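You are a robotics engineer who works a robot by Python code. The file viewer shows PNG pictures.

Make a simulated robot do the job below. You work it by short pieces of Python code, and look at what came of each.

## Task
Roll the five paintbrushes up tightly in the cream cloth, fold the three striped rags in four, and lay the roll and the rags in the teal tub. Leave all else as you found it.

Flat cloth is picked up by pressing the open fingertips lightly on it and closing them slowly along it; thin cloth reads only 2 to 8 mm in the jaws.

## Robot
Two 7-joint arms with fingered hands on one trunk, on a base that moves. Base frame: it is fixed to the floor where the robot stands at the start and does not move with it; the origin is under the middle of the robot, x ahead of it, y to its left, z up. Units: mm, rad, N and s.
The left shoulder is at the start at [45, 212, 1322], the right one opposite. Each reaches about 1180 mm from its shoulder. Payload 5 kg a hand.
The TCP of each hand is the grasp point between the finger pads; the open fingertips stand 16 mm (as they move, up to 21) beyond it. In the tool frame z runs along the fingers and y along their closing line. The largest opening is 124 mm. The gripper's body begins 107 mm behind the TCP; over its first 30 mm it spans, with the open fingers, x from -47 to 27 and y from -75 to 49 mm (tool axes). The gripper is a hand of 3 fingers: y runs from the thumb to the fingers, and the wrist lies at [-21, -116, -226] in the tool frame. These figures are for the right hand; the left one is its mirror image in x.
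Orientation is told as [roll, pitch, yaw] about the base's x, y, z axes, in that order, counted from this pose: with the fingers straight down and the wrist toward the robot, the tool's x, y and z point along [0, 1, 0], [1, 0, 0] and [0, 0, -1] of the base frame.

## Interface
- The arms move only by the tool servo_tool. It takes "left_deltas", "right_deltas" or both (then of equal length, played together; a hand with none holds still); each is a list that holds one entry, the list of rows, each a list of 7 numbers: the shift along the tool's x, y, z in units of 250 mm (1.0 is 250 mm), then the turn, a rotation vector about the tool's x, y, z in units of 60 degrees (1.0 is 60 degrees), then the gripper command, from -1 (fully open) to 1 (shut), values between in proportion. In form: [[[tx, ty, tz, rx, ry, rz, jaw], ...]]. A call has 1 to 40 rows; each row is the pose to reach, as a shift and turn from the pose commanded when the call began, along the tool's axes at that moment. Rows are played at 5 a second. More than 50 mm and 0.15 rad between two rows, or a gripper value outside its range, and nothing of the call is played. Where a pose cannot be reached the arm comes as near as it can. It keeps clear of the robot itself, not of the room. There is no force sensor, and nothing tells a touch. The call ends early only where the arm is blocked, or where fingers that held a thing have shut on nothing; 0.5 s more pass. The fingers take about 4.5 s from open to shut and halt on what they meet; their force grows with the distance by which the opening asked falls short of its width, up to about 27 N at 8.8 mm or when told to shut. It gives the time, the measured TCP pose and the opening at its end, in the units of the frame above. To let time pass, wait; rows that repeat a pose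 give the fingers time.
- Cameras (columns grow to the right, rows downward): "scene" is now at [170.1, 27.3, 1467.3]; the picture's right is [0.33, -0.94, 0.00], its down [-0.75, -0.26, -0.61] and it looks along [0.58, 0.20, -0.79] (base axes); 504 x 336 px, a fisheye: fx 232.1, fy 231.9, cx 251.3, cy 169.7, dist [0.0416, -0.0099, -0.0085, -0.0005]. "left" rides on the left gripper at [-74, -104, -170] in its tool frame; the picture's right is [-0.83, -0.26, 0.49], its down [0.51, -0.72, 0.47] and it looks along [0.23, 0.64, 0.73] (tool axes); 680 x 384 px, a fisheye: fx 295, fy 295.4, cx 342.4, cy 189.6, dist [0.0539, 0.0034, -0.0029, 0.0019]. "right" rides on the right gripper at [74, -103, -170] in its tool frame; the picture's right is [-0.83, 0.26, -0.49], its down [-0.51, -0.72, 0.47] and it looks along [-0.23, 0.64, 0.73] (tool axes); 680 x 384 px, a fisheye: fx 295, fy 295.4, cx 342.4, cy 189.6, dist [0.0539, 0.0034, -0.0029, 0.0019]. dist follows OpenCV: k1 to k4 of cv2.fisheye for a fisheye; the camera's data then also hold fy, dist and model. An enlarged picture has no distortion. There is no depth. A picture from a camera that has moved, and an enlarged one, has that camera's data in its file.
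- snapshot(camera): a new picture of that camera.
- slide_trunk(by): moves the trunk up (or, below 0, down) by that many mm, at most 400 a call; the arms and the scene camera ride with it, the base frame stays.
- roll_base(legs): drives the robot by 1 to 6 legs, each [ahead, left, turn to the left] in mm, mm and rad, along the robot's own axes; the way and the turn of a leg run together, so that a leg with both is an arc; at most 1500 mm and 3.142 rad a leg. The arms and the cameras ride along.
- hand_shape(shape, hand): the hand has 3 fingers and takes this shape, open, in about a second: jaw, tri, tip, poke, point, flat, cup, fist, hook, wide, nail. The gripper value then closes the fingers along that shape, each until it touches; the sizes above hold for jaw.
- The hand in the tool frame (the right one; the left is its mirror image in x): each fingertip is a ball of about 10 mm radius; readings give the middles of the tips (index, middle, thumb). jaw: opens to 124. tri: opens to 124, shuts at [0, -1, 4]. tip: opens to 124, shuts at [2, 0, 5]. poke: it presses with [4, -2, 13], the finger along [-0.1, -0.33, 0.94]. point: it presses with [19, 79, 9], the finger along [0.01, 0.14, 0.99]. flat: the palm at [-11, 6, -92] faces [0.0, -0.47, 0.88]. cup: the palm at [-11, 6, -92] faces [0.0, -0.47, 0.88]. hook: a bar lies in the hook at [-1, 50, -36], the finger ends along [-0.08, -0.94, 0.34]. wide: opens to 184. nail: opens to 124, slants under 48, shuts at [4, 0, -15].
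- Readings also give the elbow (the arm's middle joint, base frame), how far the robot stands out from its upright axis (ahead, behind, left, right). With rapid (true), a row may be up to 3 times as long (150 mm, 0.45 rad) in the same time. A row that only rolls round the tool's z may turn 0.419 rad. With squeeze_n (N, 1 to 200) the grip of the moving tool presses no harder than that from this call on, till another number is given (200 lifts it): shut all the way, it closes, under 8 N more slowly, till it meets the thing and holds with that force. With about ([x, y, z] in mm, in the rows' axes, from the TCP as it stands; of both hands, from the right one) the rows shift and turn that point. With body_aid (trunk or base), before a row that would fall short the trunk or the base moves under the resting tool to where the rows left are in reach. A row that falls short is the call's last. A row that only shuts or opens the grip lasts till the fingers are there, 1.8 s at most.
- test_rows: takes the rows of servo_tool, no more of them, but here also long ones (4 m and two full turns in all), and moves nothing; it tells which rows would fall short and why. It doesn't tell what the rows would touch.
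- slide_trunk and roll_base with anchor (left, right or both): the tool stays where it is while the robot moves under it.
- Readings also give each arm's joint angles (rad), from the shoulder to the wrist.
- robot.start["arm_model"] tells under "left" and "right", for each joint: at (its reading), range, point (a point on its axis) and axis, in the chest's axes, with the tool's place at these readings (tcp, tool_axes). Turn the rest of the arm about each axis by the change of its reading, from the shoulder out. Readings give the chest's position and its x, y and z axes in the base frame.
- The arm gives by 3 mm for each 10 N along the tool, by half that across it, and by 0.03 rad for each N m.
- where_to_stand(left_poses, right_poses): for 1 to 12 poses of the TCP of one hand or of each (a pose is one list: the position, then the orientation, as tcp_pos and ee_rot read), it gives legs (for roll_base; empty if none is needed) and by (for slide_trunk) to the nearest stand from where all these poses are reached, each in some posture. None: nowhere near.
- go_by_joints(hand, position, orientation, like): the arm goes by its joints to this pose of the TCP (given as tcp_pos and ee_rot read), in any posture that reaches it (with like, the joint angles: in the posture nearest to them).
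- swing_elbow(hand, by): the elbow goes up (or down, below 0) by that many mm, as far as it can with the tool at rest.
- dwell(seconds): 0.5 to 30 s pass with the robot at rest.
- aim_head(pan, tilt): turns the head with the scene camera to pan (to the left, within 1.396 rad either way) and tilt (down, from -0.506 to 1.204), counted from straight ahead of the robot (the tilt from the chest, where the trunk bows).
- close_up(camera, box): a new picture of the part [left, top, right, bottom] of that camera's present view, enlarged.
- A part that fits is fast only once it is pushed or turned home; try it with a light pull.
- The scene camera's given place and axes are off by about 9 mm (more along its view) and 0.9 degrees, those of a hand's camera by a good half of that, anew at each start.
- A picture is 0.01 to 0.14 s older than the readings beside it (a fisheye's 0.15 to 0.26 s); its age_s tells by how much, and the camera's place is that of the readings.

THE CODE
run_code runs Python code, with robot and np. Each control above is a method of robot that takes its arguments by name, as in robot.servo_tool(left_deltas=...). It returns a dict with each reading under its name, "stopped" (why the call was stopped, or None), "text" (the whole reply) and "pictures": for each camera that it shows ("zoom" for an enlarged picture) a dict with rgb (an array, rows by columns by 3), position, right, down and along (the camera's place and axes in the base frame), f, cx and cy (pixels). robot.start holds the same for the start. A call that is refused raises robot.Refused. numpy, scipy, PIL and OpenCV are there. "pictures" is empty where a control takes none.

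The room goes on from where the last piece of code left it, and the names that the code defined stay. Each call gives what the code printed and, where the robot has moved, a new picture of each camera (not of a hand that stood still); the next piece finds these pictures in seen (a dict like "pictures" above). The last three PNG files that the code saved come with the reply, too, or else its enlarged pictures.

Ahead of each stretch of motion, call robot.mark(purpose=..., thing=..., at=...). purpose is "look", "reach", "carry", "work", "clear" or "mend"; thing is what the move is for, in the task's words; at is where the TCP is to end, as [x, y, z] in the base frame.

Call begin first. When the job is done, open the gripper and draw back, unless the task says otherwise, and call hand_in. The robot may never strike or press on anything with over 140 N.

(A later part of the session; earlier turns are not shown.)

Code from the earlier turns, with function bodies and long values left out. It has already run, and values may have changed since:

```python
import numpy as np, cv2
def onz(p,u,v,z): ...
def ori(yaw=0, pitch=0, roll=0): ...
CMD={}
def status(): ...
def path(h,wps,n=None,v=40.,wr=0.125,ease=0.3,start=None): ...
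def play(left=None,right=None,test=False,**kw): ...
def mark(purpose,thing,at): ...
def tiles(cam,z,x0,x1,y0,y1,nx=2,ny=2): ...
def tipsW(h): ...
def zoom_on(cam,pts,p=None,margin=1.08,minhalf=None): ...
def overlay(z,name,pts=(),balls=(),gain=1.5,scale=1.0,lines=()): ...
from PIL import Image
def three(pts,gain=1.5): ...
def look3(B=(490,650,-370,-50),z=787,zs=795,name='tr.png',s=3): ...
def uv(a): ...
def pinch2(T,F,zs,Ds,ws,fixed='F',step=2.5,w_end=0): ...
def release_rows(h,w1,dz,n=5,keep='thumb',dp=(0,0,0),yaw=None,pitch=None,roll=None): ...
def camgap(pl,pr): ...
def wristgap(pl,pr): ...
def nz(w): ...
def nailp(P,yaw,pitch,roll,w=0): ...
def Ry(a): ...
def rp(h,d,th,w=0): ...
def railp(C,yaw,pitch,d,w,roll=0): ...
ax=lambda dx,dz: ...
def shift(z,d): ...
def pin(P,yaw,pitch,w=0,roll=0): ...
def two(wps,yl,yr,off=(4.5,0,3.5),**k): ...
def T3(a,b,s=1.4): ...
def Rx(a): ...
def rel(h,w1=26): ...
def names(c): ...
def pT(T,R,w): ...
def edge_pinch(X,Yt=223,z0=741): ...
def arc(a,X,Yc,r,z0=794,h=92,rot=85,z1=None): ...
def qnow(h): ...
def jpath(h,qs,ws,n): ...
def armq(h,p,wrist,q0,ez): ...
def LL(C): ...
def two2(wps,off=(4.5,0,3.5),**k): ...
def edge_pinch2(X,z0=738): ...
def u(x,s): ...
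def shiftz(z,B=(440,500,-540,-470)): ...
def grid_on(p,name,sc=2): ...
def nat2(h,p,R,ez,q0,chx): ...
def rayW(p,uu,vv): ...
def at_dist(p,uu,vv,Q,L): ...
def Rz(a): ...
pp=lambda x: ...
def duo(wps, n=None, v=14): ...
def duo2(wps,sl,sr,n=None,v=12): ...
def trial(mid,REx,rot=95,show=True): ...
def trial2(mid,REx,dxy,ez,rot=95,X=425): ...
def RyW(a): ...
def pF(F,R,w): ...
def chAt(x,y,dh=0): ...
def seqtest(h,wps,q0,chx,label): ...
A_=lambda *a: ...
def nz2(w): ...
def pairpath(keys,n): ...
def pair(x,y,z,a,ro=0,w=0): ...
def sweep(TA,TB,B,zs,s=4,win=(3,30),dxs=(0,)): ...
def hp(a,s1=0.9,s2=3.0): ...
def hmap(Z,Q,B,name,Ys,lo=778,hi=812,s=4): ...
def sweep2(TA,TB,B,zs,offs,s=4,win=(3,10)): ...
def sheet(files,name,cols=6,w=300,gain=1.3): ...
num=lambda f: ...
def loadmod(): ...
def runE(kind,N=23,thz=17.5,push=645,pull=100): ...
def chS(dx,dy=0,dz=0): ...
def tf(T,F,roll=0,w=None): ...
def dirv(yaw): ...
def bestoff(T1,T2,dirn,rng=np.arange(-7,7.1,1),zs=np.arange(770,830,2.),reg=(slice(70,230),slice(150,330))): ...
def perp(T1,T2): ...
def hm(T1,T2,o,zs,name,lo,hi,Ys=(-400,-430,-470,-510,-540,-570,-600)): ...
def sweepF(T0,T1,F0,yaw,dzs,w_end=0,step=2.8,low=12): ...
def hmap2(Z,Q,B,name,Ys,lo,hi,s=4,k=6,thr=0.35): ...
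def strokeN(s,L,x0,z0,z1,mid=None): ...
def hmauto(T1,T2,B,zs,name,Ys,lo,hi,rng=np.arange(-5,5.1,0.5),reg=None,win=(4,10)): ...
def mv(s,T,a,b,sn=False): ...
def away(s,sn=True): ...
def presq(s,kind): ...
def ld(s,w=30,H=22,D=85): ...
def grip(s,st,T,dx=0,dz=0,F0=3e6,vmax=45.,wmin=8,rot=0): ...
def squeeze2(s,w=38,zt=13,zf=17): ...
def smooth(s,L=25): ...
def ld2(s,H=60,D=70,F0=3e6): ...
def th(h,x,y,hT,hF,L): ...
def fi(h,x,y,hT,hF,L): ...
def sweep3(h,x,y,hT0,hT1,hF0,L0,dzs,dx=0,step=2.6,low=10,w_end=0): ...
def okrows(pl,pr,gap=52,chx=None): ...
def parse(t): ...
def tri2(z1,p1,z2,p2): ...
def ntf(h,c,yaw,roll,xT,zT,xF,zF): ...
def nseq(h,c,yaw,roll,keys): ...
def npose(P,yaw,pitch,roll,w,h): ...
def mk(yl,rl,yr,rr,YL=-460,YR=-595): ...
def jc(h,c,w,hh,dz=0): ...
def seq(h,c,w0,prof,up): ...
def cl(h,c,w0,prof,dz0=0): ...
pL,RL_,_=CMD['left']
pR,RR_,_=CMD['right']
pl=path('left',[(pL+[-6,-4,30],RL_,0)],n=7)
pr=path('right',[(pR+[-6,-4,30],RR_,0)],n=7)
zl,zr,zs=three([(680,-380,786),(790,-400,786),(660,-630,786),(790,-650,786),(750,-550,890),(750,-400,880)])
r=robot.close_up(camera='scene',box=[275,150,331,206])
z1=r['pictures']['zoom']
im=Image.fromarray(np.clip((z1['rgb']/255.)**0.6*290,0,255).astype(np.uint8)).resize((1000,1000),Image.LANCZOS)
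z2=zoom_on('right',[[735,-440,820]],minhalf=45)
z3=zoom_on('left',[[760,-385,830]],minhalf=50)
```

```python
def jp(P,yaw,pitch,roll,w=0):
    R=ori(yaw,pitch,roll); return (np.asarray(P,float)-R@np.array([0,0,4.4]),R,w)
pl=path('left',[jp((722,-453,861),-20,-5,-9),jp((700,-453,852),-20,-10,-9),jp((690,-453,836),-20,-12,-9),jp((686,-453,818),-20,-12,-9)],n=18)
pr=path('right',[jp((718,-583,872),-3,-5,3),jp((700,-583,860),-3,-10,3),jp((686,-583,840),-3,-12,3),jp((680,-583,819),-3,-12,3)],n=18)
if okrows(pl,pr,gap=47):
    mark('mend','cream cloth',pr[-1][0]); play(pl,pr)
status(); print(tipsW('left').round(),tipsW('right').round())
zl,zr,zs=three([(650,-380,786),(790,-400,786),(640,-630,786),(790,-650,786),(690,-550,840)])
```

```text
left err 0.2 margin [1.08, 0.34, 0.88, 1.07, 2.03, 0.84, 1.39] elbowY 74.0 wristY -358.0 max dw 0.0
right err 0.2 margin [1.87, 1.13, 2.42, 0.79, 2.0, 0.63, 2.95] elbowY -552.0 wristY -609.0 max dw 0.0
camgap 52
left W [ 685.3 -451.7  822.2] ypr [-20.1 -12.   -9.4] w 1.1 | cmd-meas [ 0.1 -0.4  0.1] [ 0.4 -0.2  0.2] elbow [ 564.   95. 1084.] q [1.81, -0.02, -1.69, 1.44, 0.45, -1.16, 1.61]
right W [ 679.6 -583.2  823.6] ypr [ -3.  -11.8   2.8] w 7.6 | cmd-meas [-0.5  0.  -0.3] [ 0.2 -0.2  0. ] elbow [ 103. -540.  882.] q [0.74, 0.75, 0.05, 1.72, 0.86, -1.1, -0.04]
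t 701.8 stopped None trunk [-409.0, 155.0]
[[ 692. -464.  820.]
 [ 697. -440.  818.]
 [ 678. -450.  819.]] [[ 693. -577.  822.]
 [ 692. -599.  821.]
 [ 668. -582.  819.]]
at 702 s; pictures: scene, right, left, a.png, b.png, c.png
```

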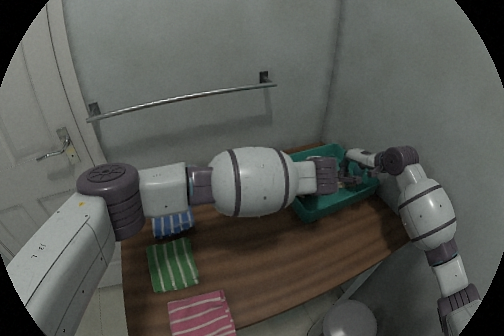

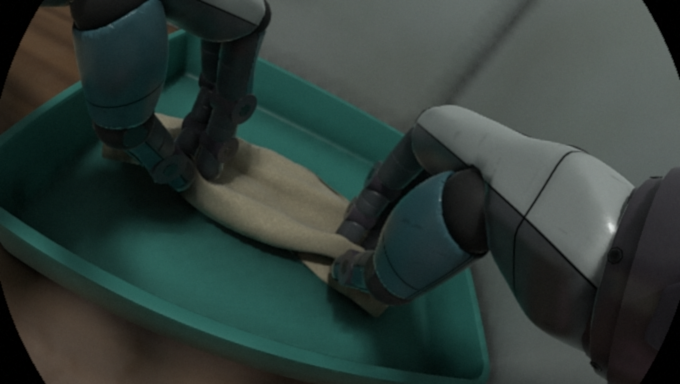

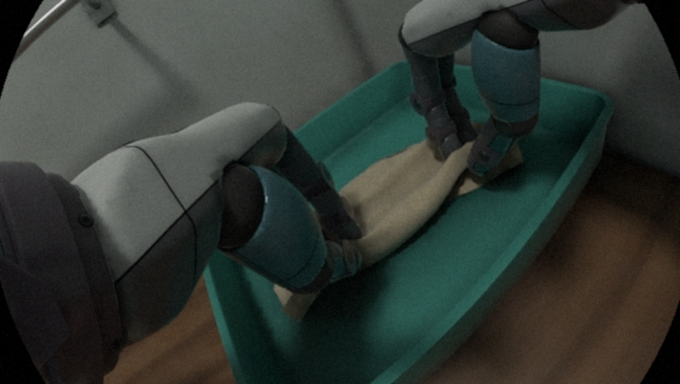

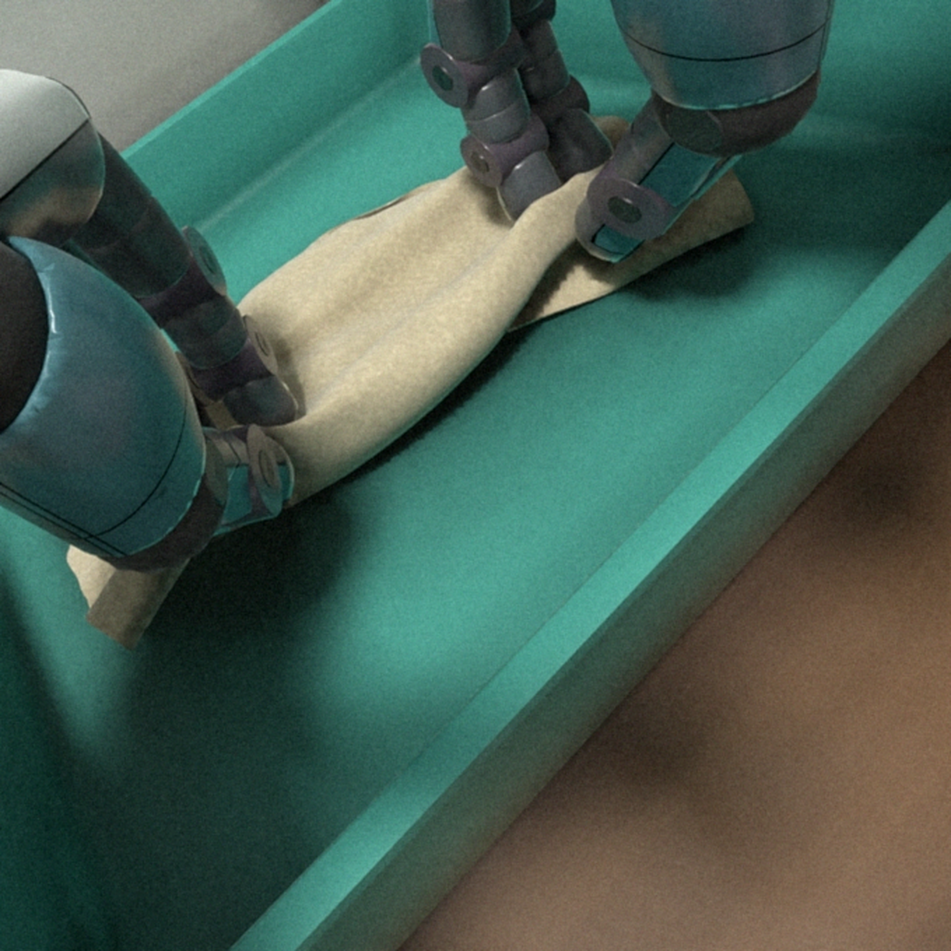

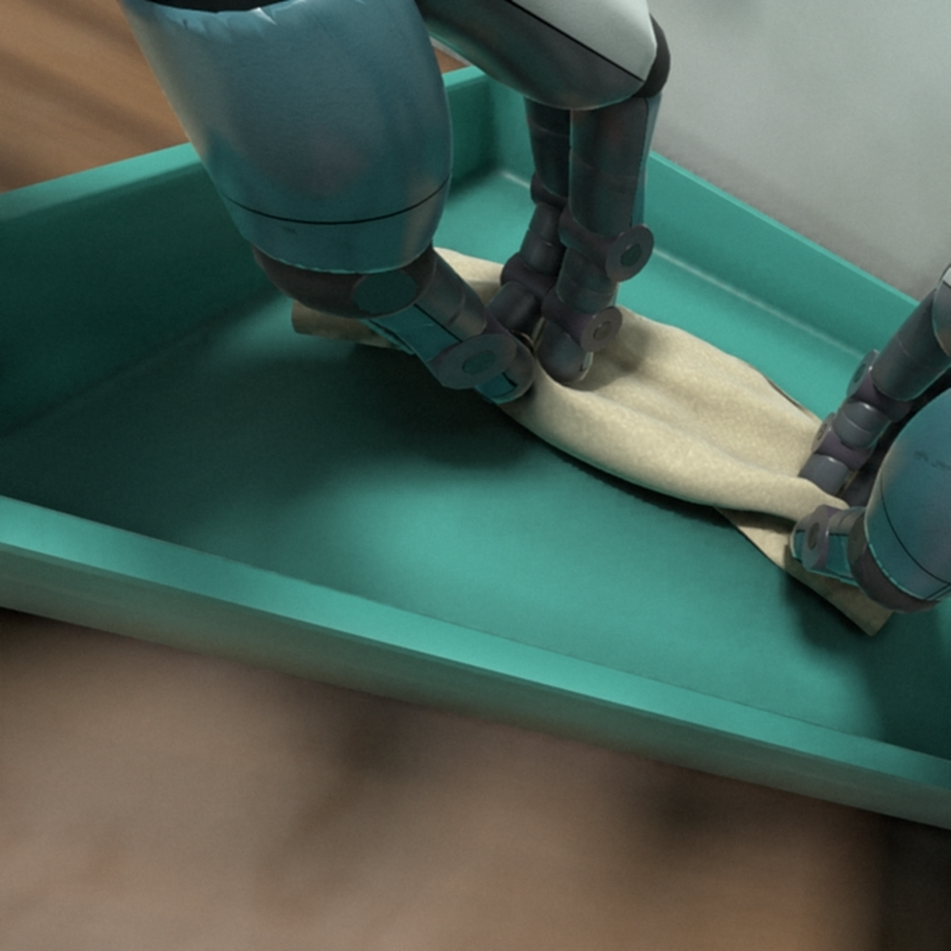

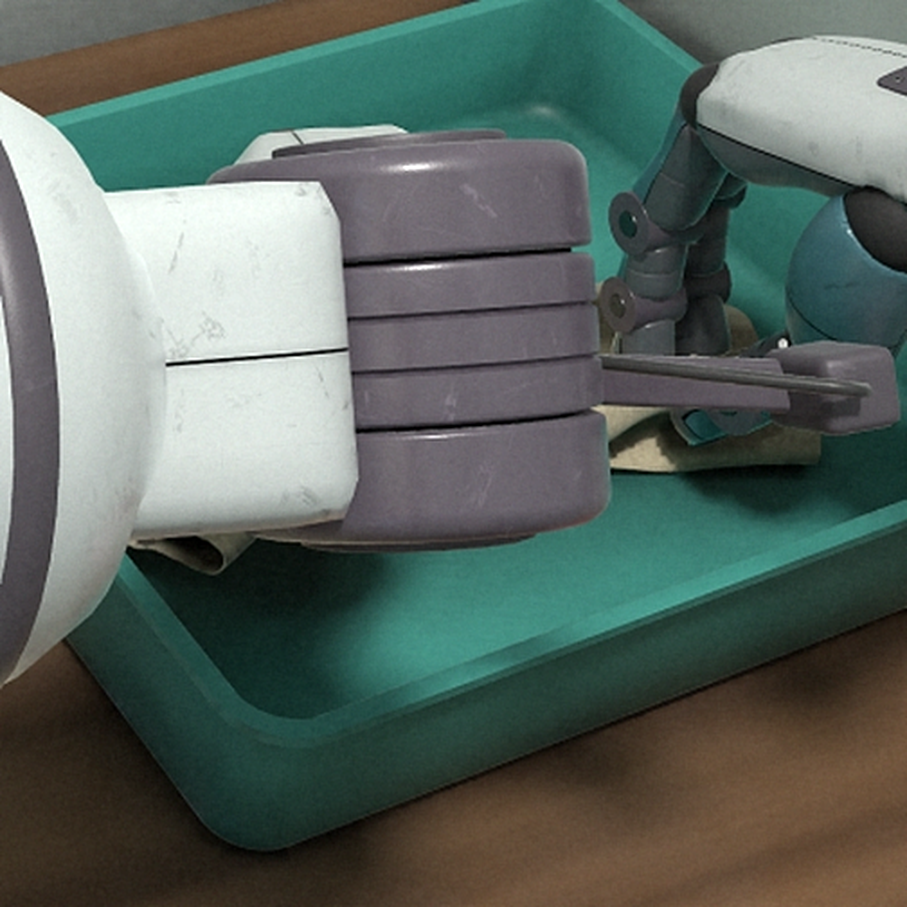

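```python
z2=zoom_on('right',[[740,-530,800]],minhalf=48); overlay(z2,'a.png',gain=1.6,scale=1.4)
z3=zoom_on('left',[[740,-530,800]],minhalf=48); overlay(z3,'b.png',gain=1.6,scale=1.4)
B=(640,790,-650,-380)
TR=tiles('right',803,*B,1,3); TL=tiles('left',803,*B,1,3)
Z2,Q2=hmauto(TR,TL,B,np.arange(775,835,1.),'c.png',[-490,-510,-530,-550],775,835,rng=np.arange(-4,4.1,.5))
```

```text
offset -4.0 0.4
at 702 s; pictures: a.png, b.png, c.png
```

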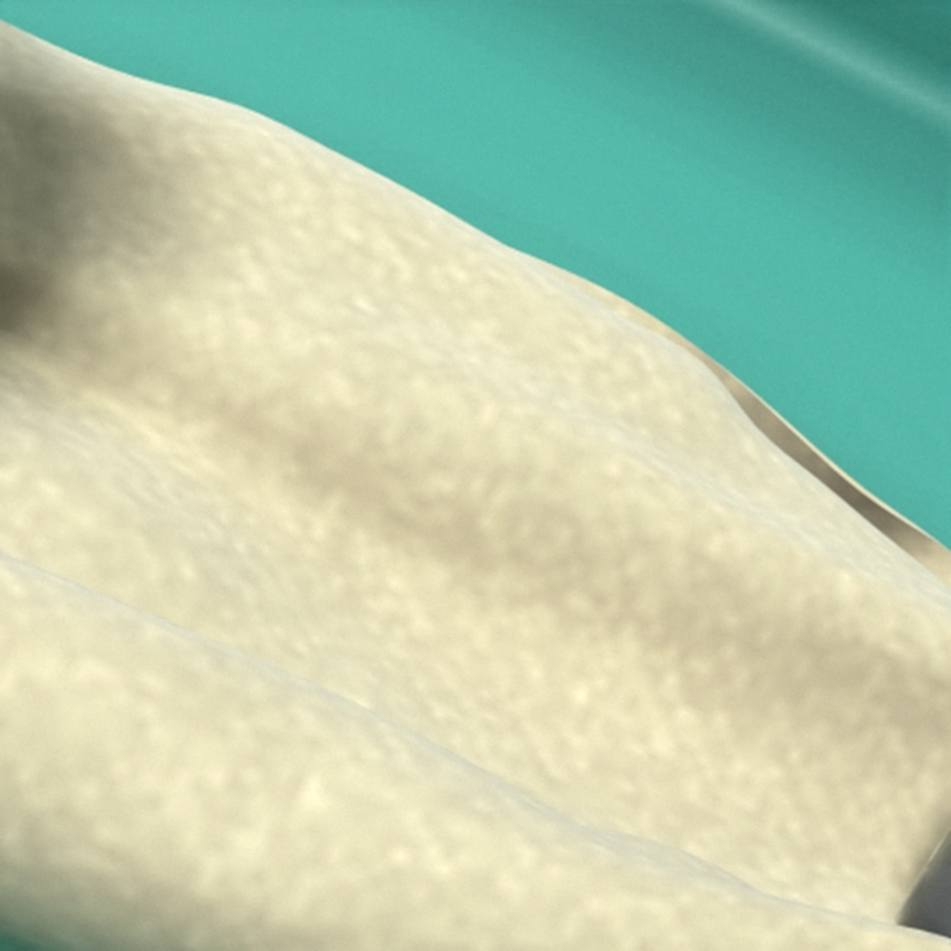

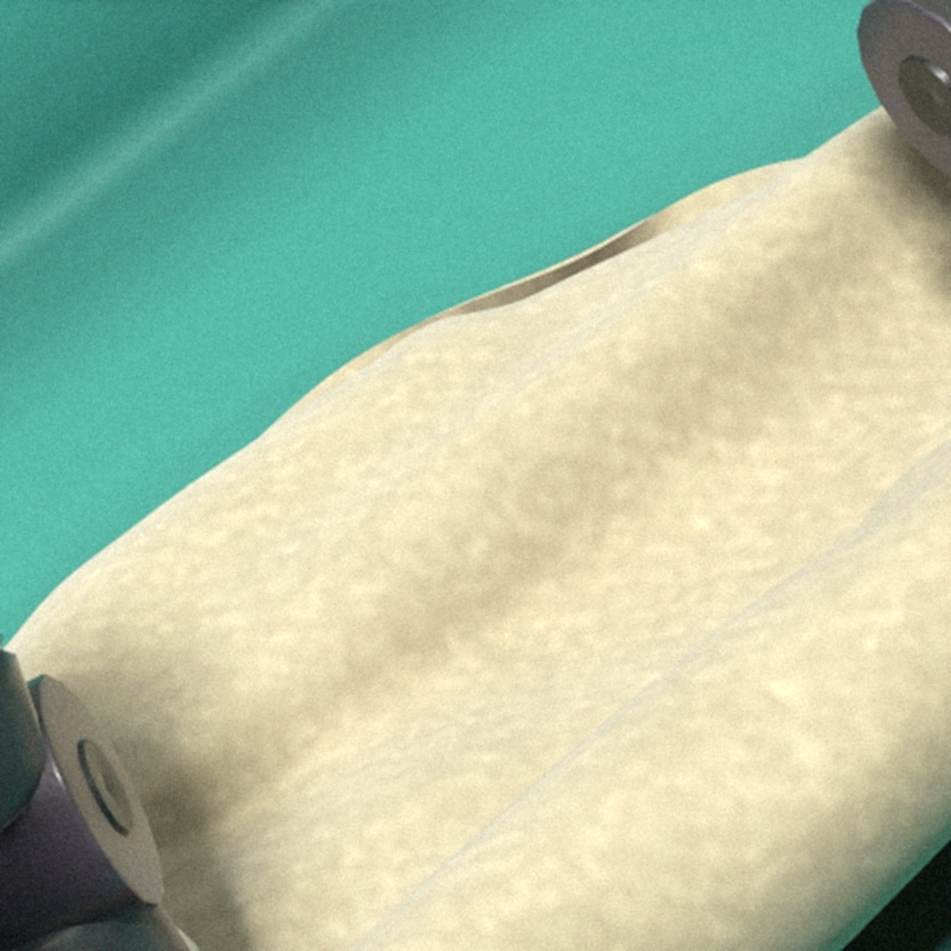

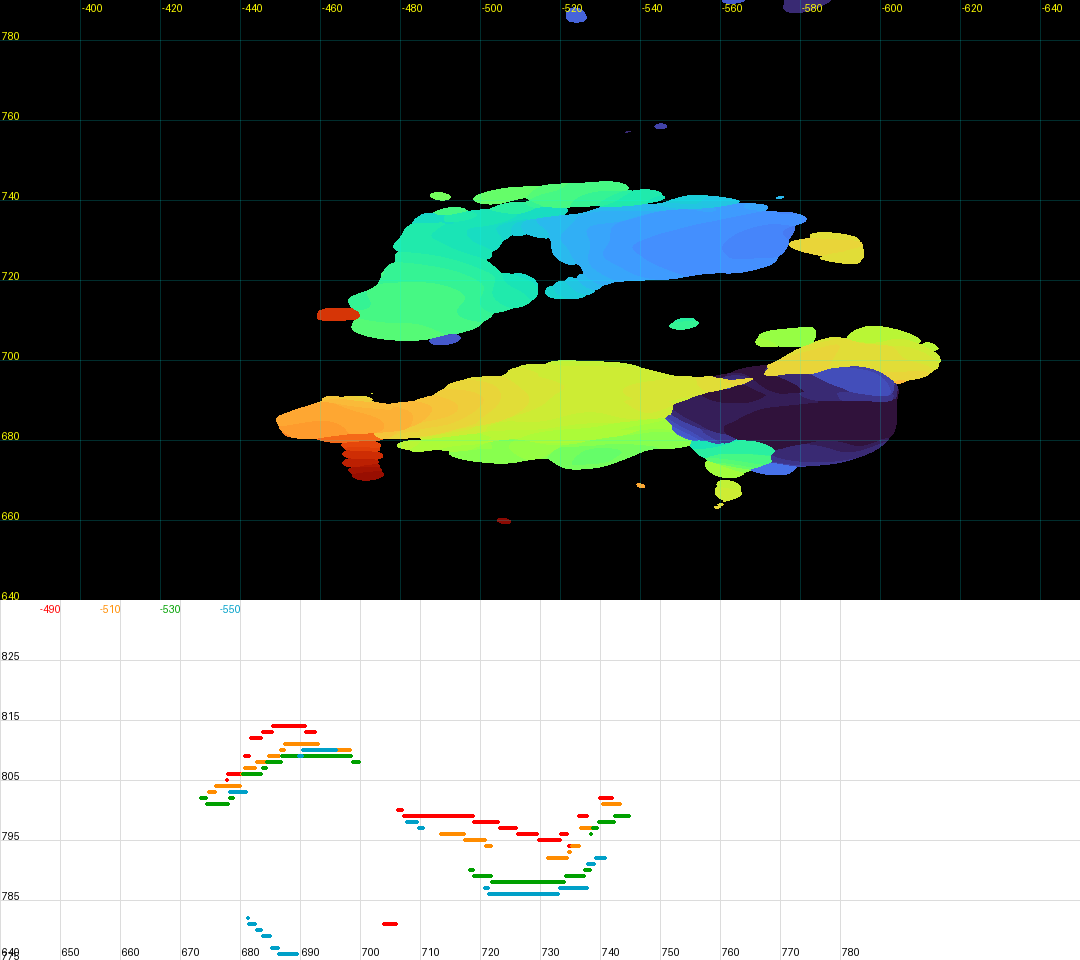

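```python
pl=path('left',[jp((660,-452,826),-20,-7,-9),jp((622,-450,828),-20,0,-9)],n=10)
pr=path('right',[jp((654,-582,826),-3,-7,3),jp((616,-580,829),-3,0,3)],n=10)
if okrows(pl,pr,gap=47):
    mark('mend','cream cloth',pr[-1][0]); play(pl,pr)
status(); print(tipsW('left').round(),tipsW('right').round())
zl,zr,zs=three([(610,-380,786),(760,-400,786),(600,-630,786),(760,-650,786),(620,-550,840)])
```

```text
left err 0.1 margin [1.14, 0.36, 0.88, 1.03, 2.18, 0.74, 1.4] elbowY 84.0 wristY -357.0 max dw 0.0
right err 0.1 margin [1.86, 1.15, 2.51, 0.72, 1.95, 0.69, 2.96] elbowY -567.0 wristY -608.0 max dw 0.0
camgap 53
left W [ 622.1 -449.2  832.4] ypr [-20.1   0.1  -9.2] w 1.1 | cmd-meas [ 0.1 -0.2 -0.1] [ 0.2 -0.2  0.1] elbow [ 557.   86. 1069.] q [1.77, -0.04, -1.57, 1.49, 0.65, -1.3, 1.5]
right W [ 616.5 -580.6  833.2] ypr [-2.9  0.1  2.9] w 7.6 | cmd-meas [-0.5  0.4  0.2] [ 0.1 -0.1 -0.1] elbow [  83. -567.  910.] q [0.72, 0.84, 0.05, 1.8, 0.92, -1.32, 0.04]
t 704.4 stopped None trunk [-409.0, 155.0]
[[ 628. -461.  828.]
 [ 632. -437.  827.]
 [ 614. -447.  831.]] [[ 631. -574.  829.]
 [ 628. -597.  828.]
 [ 605. -579.  831.]]
at 704 s; pictures: scene, right, left, a.png, b.png, c.png
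```

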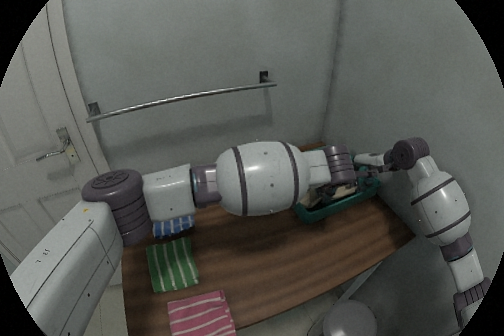

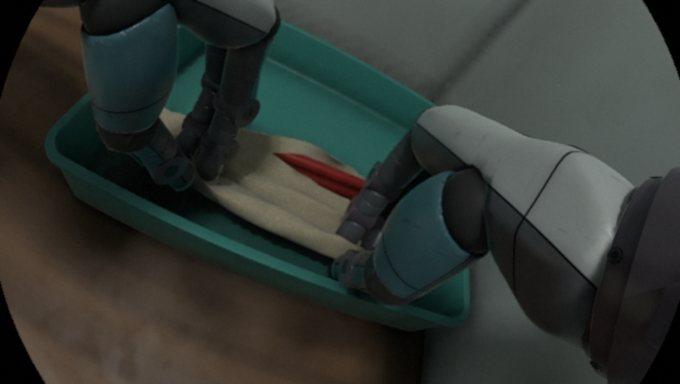

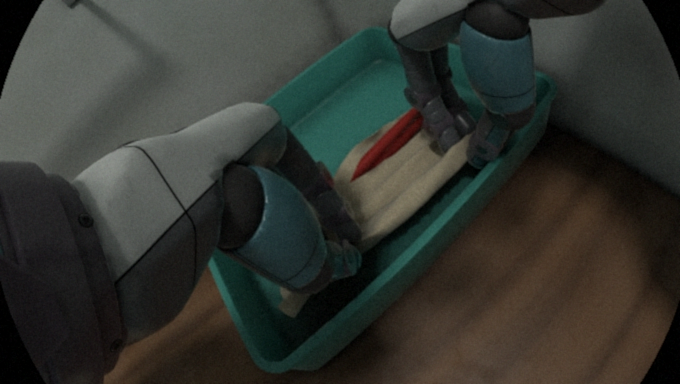

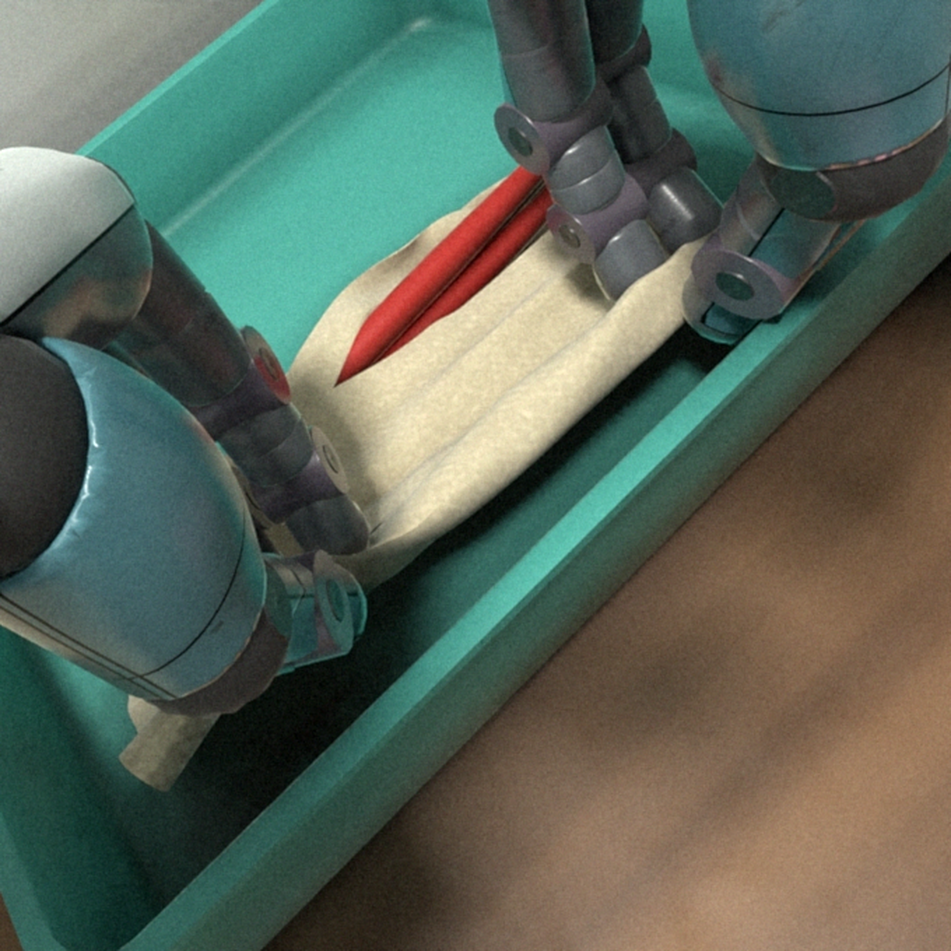

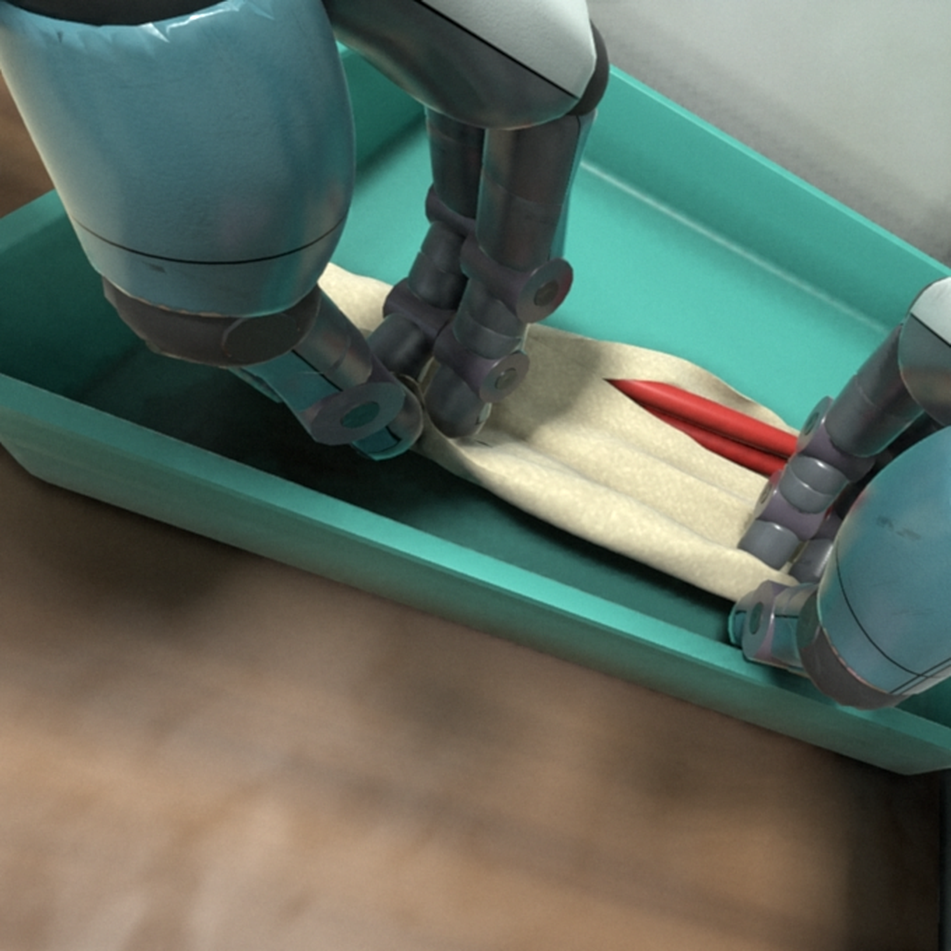

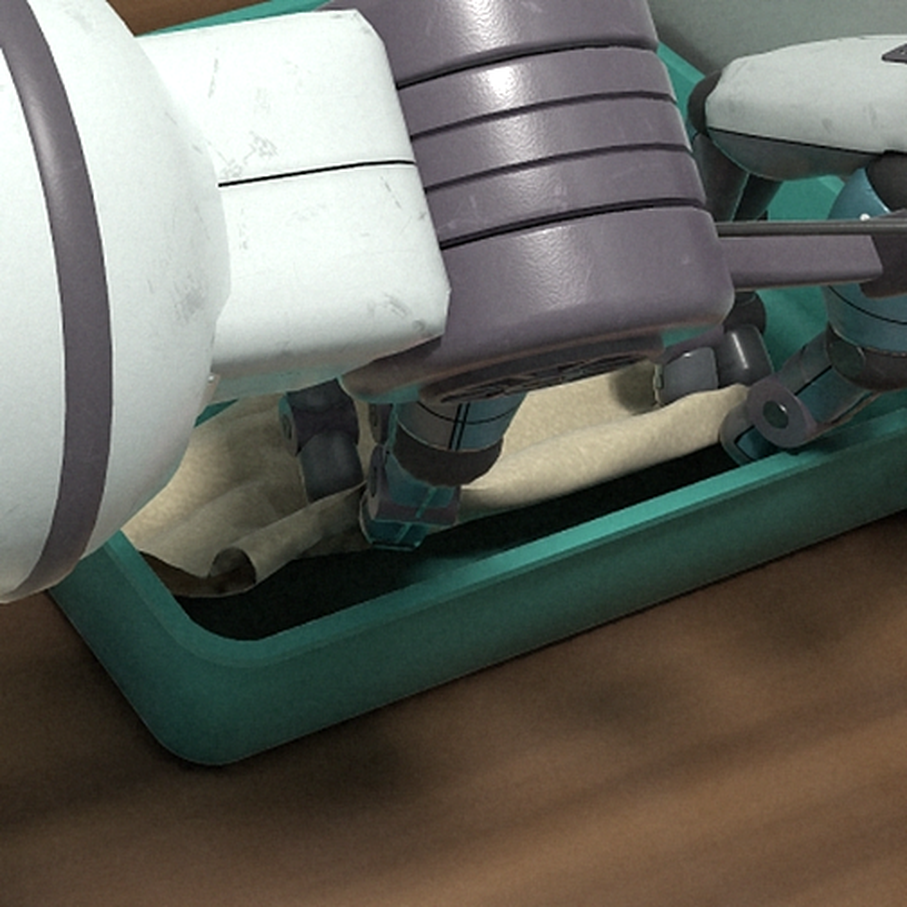

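```python
z2=zoom_on('right',[[680,-510,805]],minhalf=42); overlay(z2,'a.png',gain=1.5,scale=1.4)
z3=zoom_on('left',[[680,-520,805]],minhalf=42); overlay(z3,'b.png',gain=1.5,scale=1.4)
z1=zoom_on('left',[[670,-560,805]],minhalf=75); overlay(z1,'c.png',gain=1.5,scale=1.4)
```

```text
at 704 s; pictures: a.png, b.png, c.png
```

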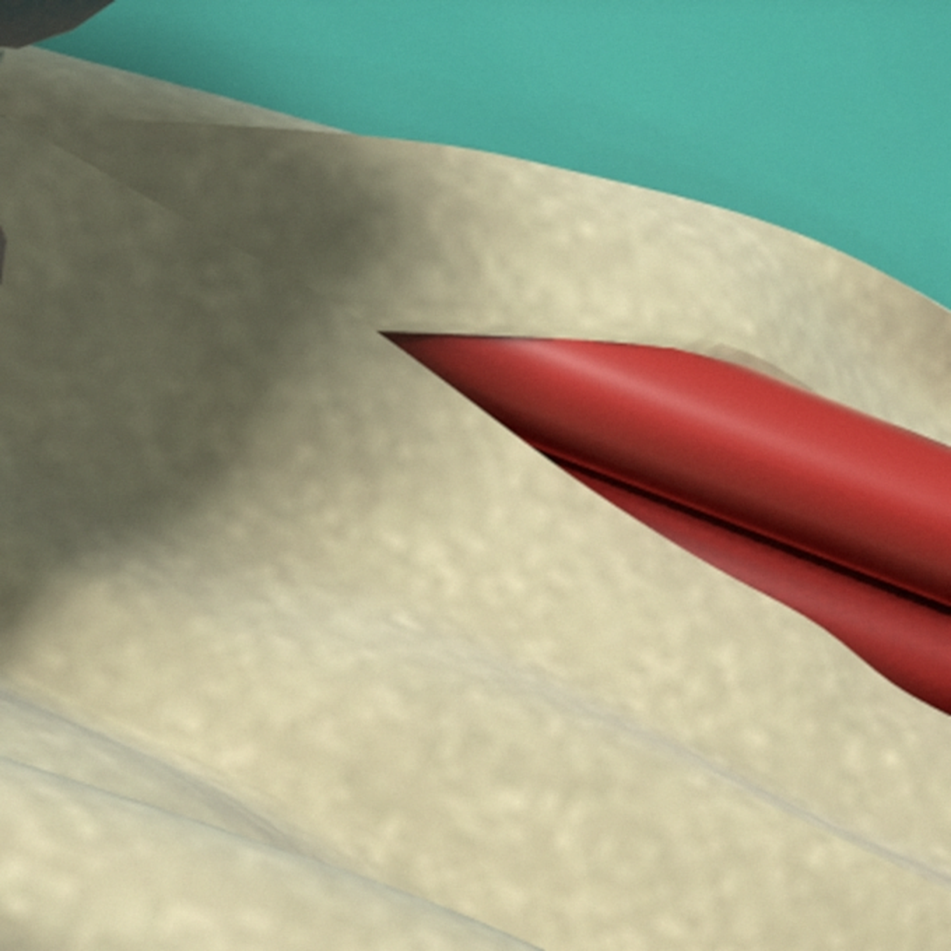

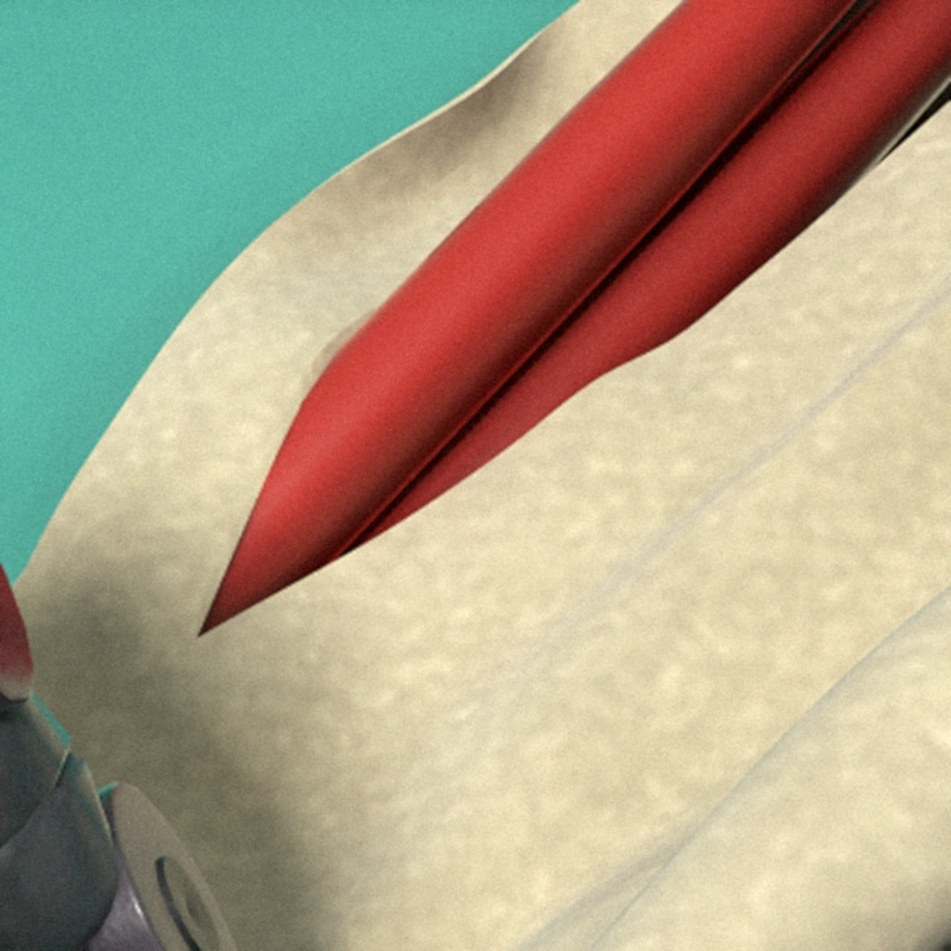

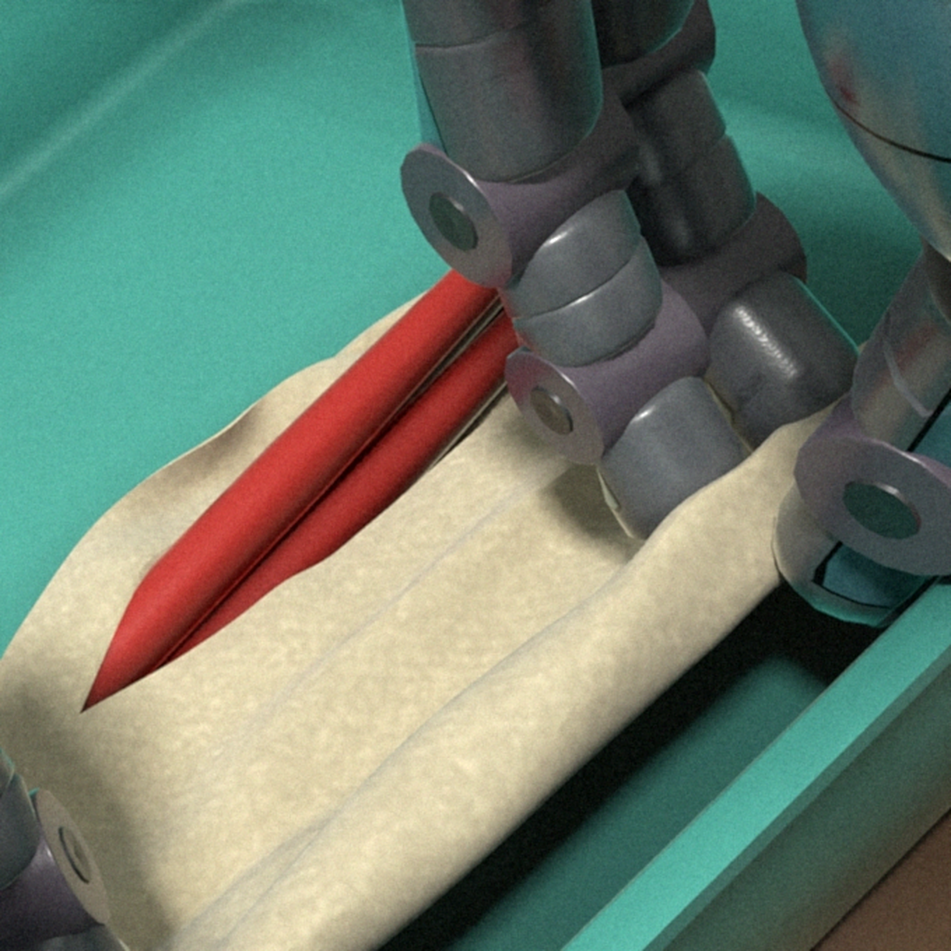

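```python
pl=path('left',[jp((622,-450,812),-20,2,-9)],n=4); pr=path('right',[jp((620,-580,811),-3,2,3)],n=4)
def rel(h,last,w1,dz,n,dp=(0,0,0)):
    sv=CMD[h]; CMD[h]=last; o=release_rows(h,w1,dz,n=n,keep='thumb',dp=dp); CMD[h]=sv; return o
pl+=rel('left',pl[-1],24,8,5); pr+=rel('right',pr[-1],24,10,5)
pl+=path('left',[(pl[-1][0]+[4,0,30],pl[-1][1],30),jp((700,-425,885),-22,8,-8,45)],n=8,start=pl[-1])
pr+=path('right',[(pr[-1][0]+[4,0,30],pr[-1][1],30),jp((770,-578,880),-2,14,2,45)],n=8,start=pr[-1])
if okrows(pl,pr,gap=47):
    mark('look','cream cloth',pr[-1][0]); play(pl,pr)
status()
zl,zr,zs=three([(595,-380,786),(740,-380,786),(595,-640,786),(740,-650,786),(620,-550,820)])
```

```text
left err 0.2 margin [1.11, 0.34, 0.99, 1.04, 1.95, 0.7, 1.51] elbowY 79.0 wristY -364.0 max dw 4.8
right err 0.2 margin [1.62, 1.07, 2.23, 0.72, 1.94, 0.44, 2.95] elbowY -574.0 wristY -608.0 max dw 4.8
camgap 49
left W [ 700.9 -424.4  889.9] ypr [-22.2   7.9  -8.3] w 44.1 | cmd-meas [-0.1 -0.3 -0.6] [ 0.3 -0.   0.1] elbow [ 571.   95. 1112.] q [1.86, -0.02, -1.47, 1.31, 0.92, -1.28, 1.21]
right W [ 771.3 -578.5  884. ] ypr [-2.1 14.3  2. ] w 44.9 | cmd-meas [-0.2  0.3  0.3] [-0.  -0.3  0.1] elbow [ 302. -533.  984.] q [1.35, 0.66, -0.33, 1.26, 0.81, -1.57, -0.05]
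t 708.2 stopped None trunk [-409.0, 155.0]
at 708 s; pictures: scene, right, left, a.png, b.png, c.png
```

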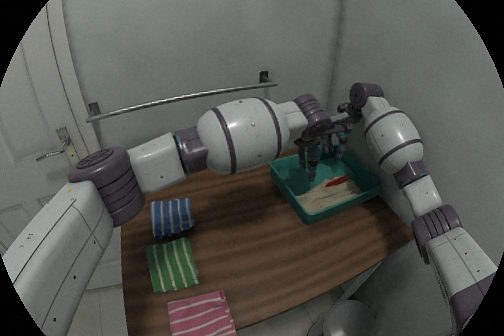

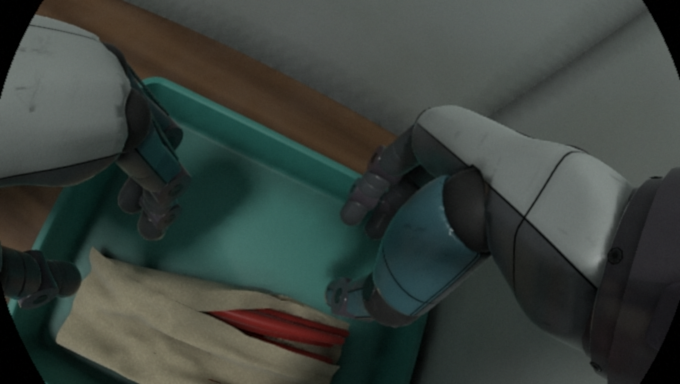

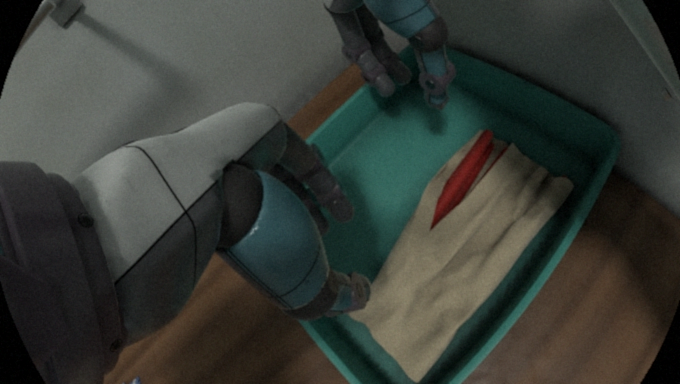

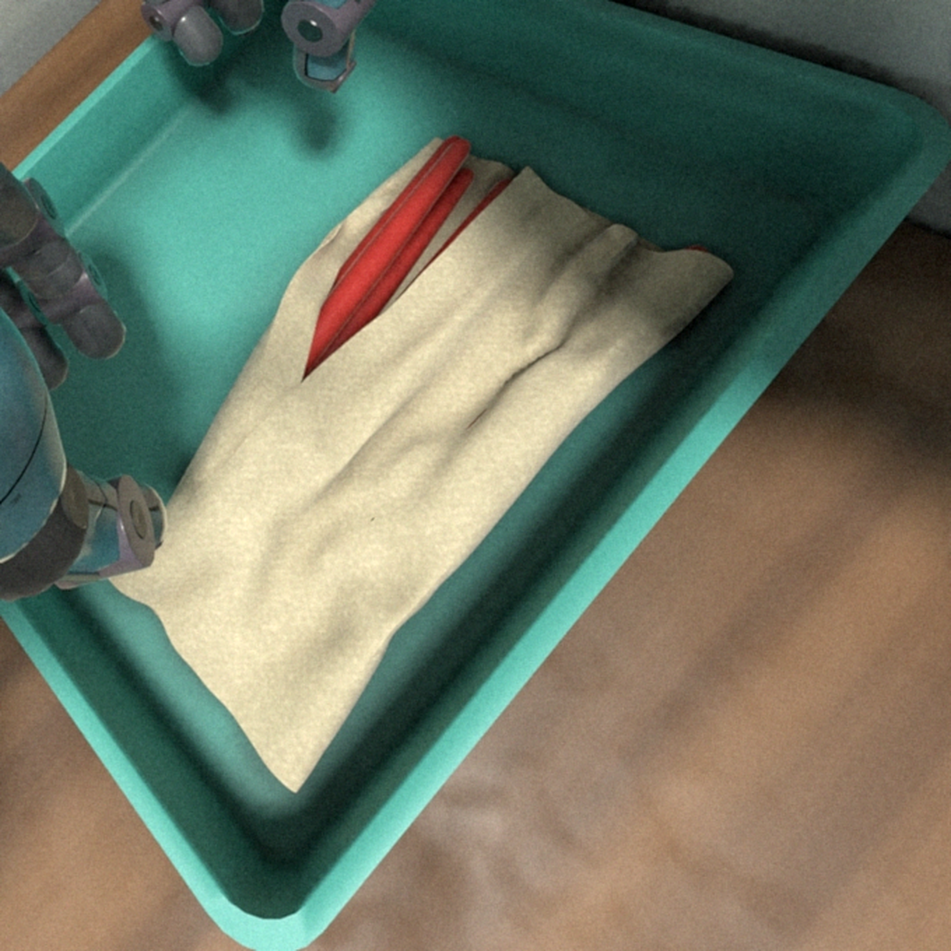

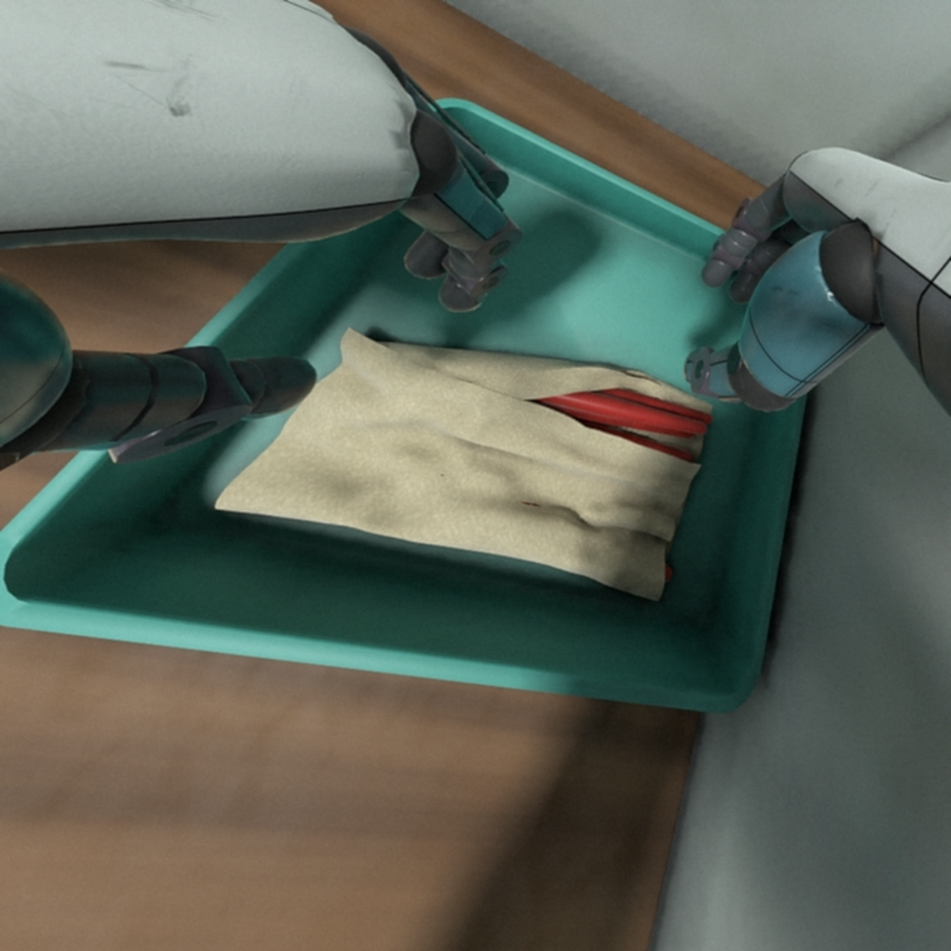

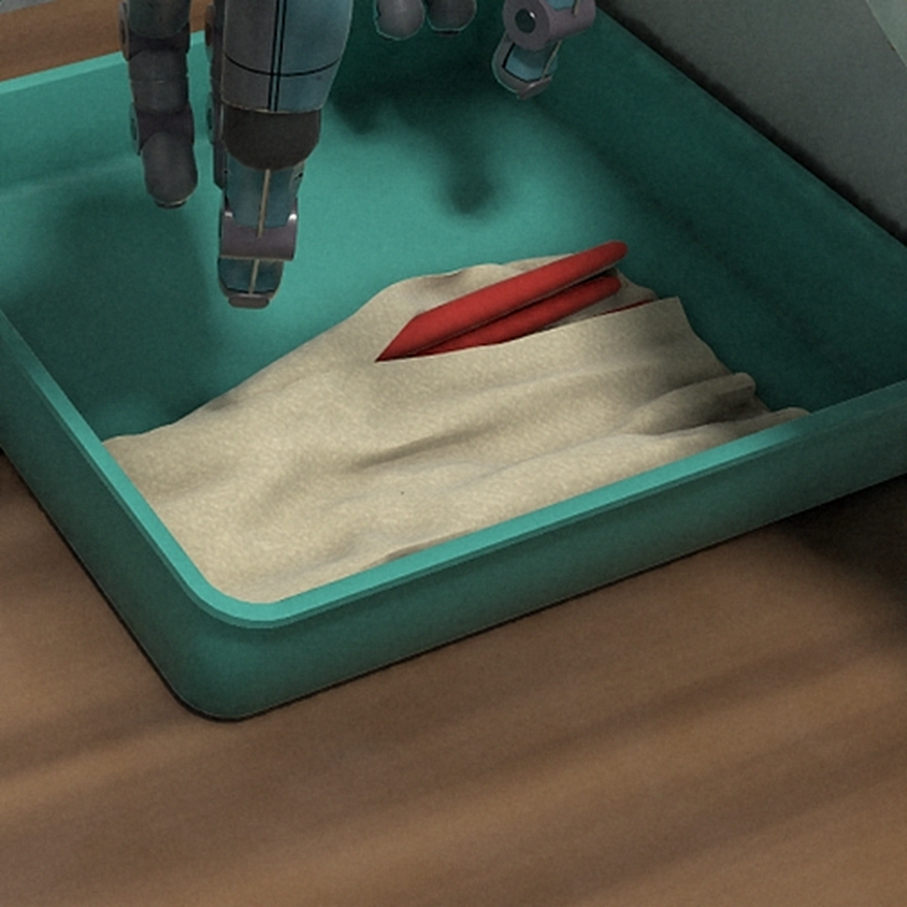

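```python
z2=zoom_on('right',[[690,-575,800]],minhalf=62); overlay(z2,'a.png',gain=1.7,scale=1.4)
z3=zoom_on('right',[[700,-440,800]],minhalf=70); overlay(z3,'b.png',gain=1.7,scale=1.4)
z1=zoom_on('left',[[685,-575,800]],minhalf=62); overlay(z1,'c.png',gain=1.6,scale=1.4)
```

```text
at 708 s; pictures: a.png, b.png, c.png
```

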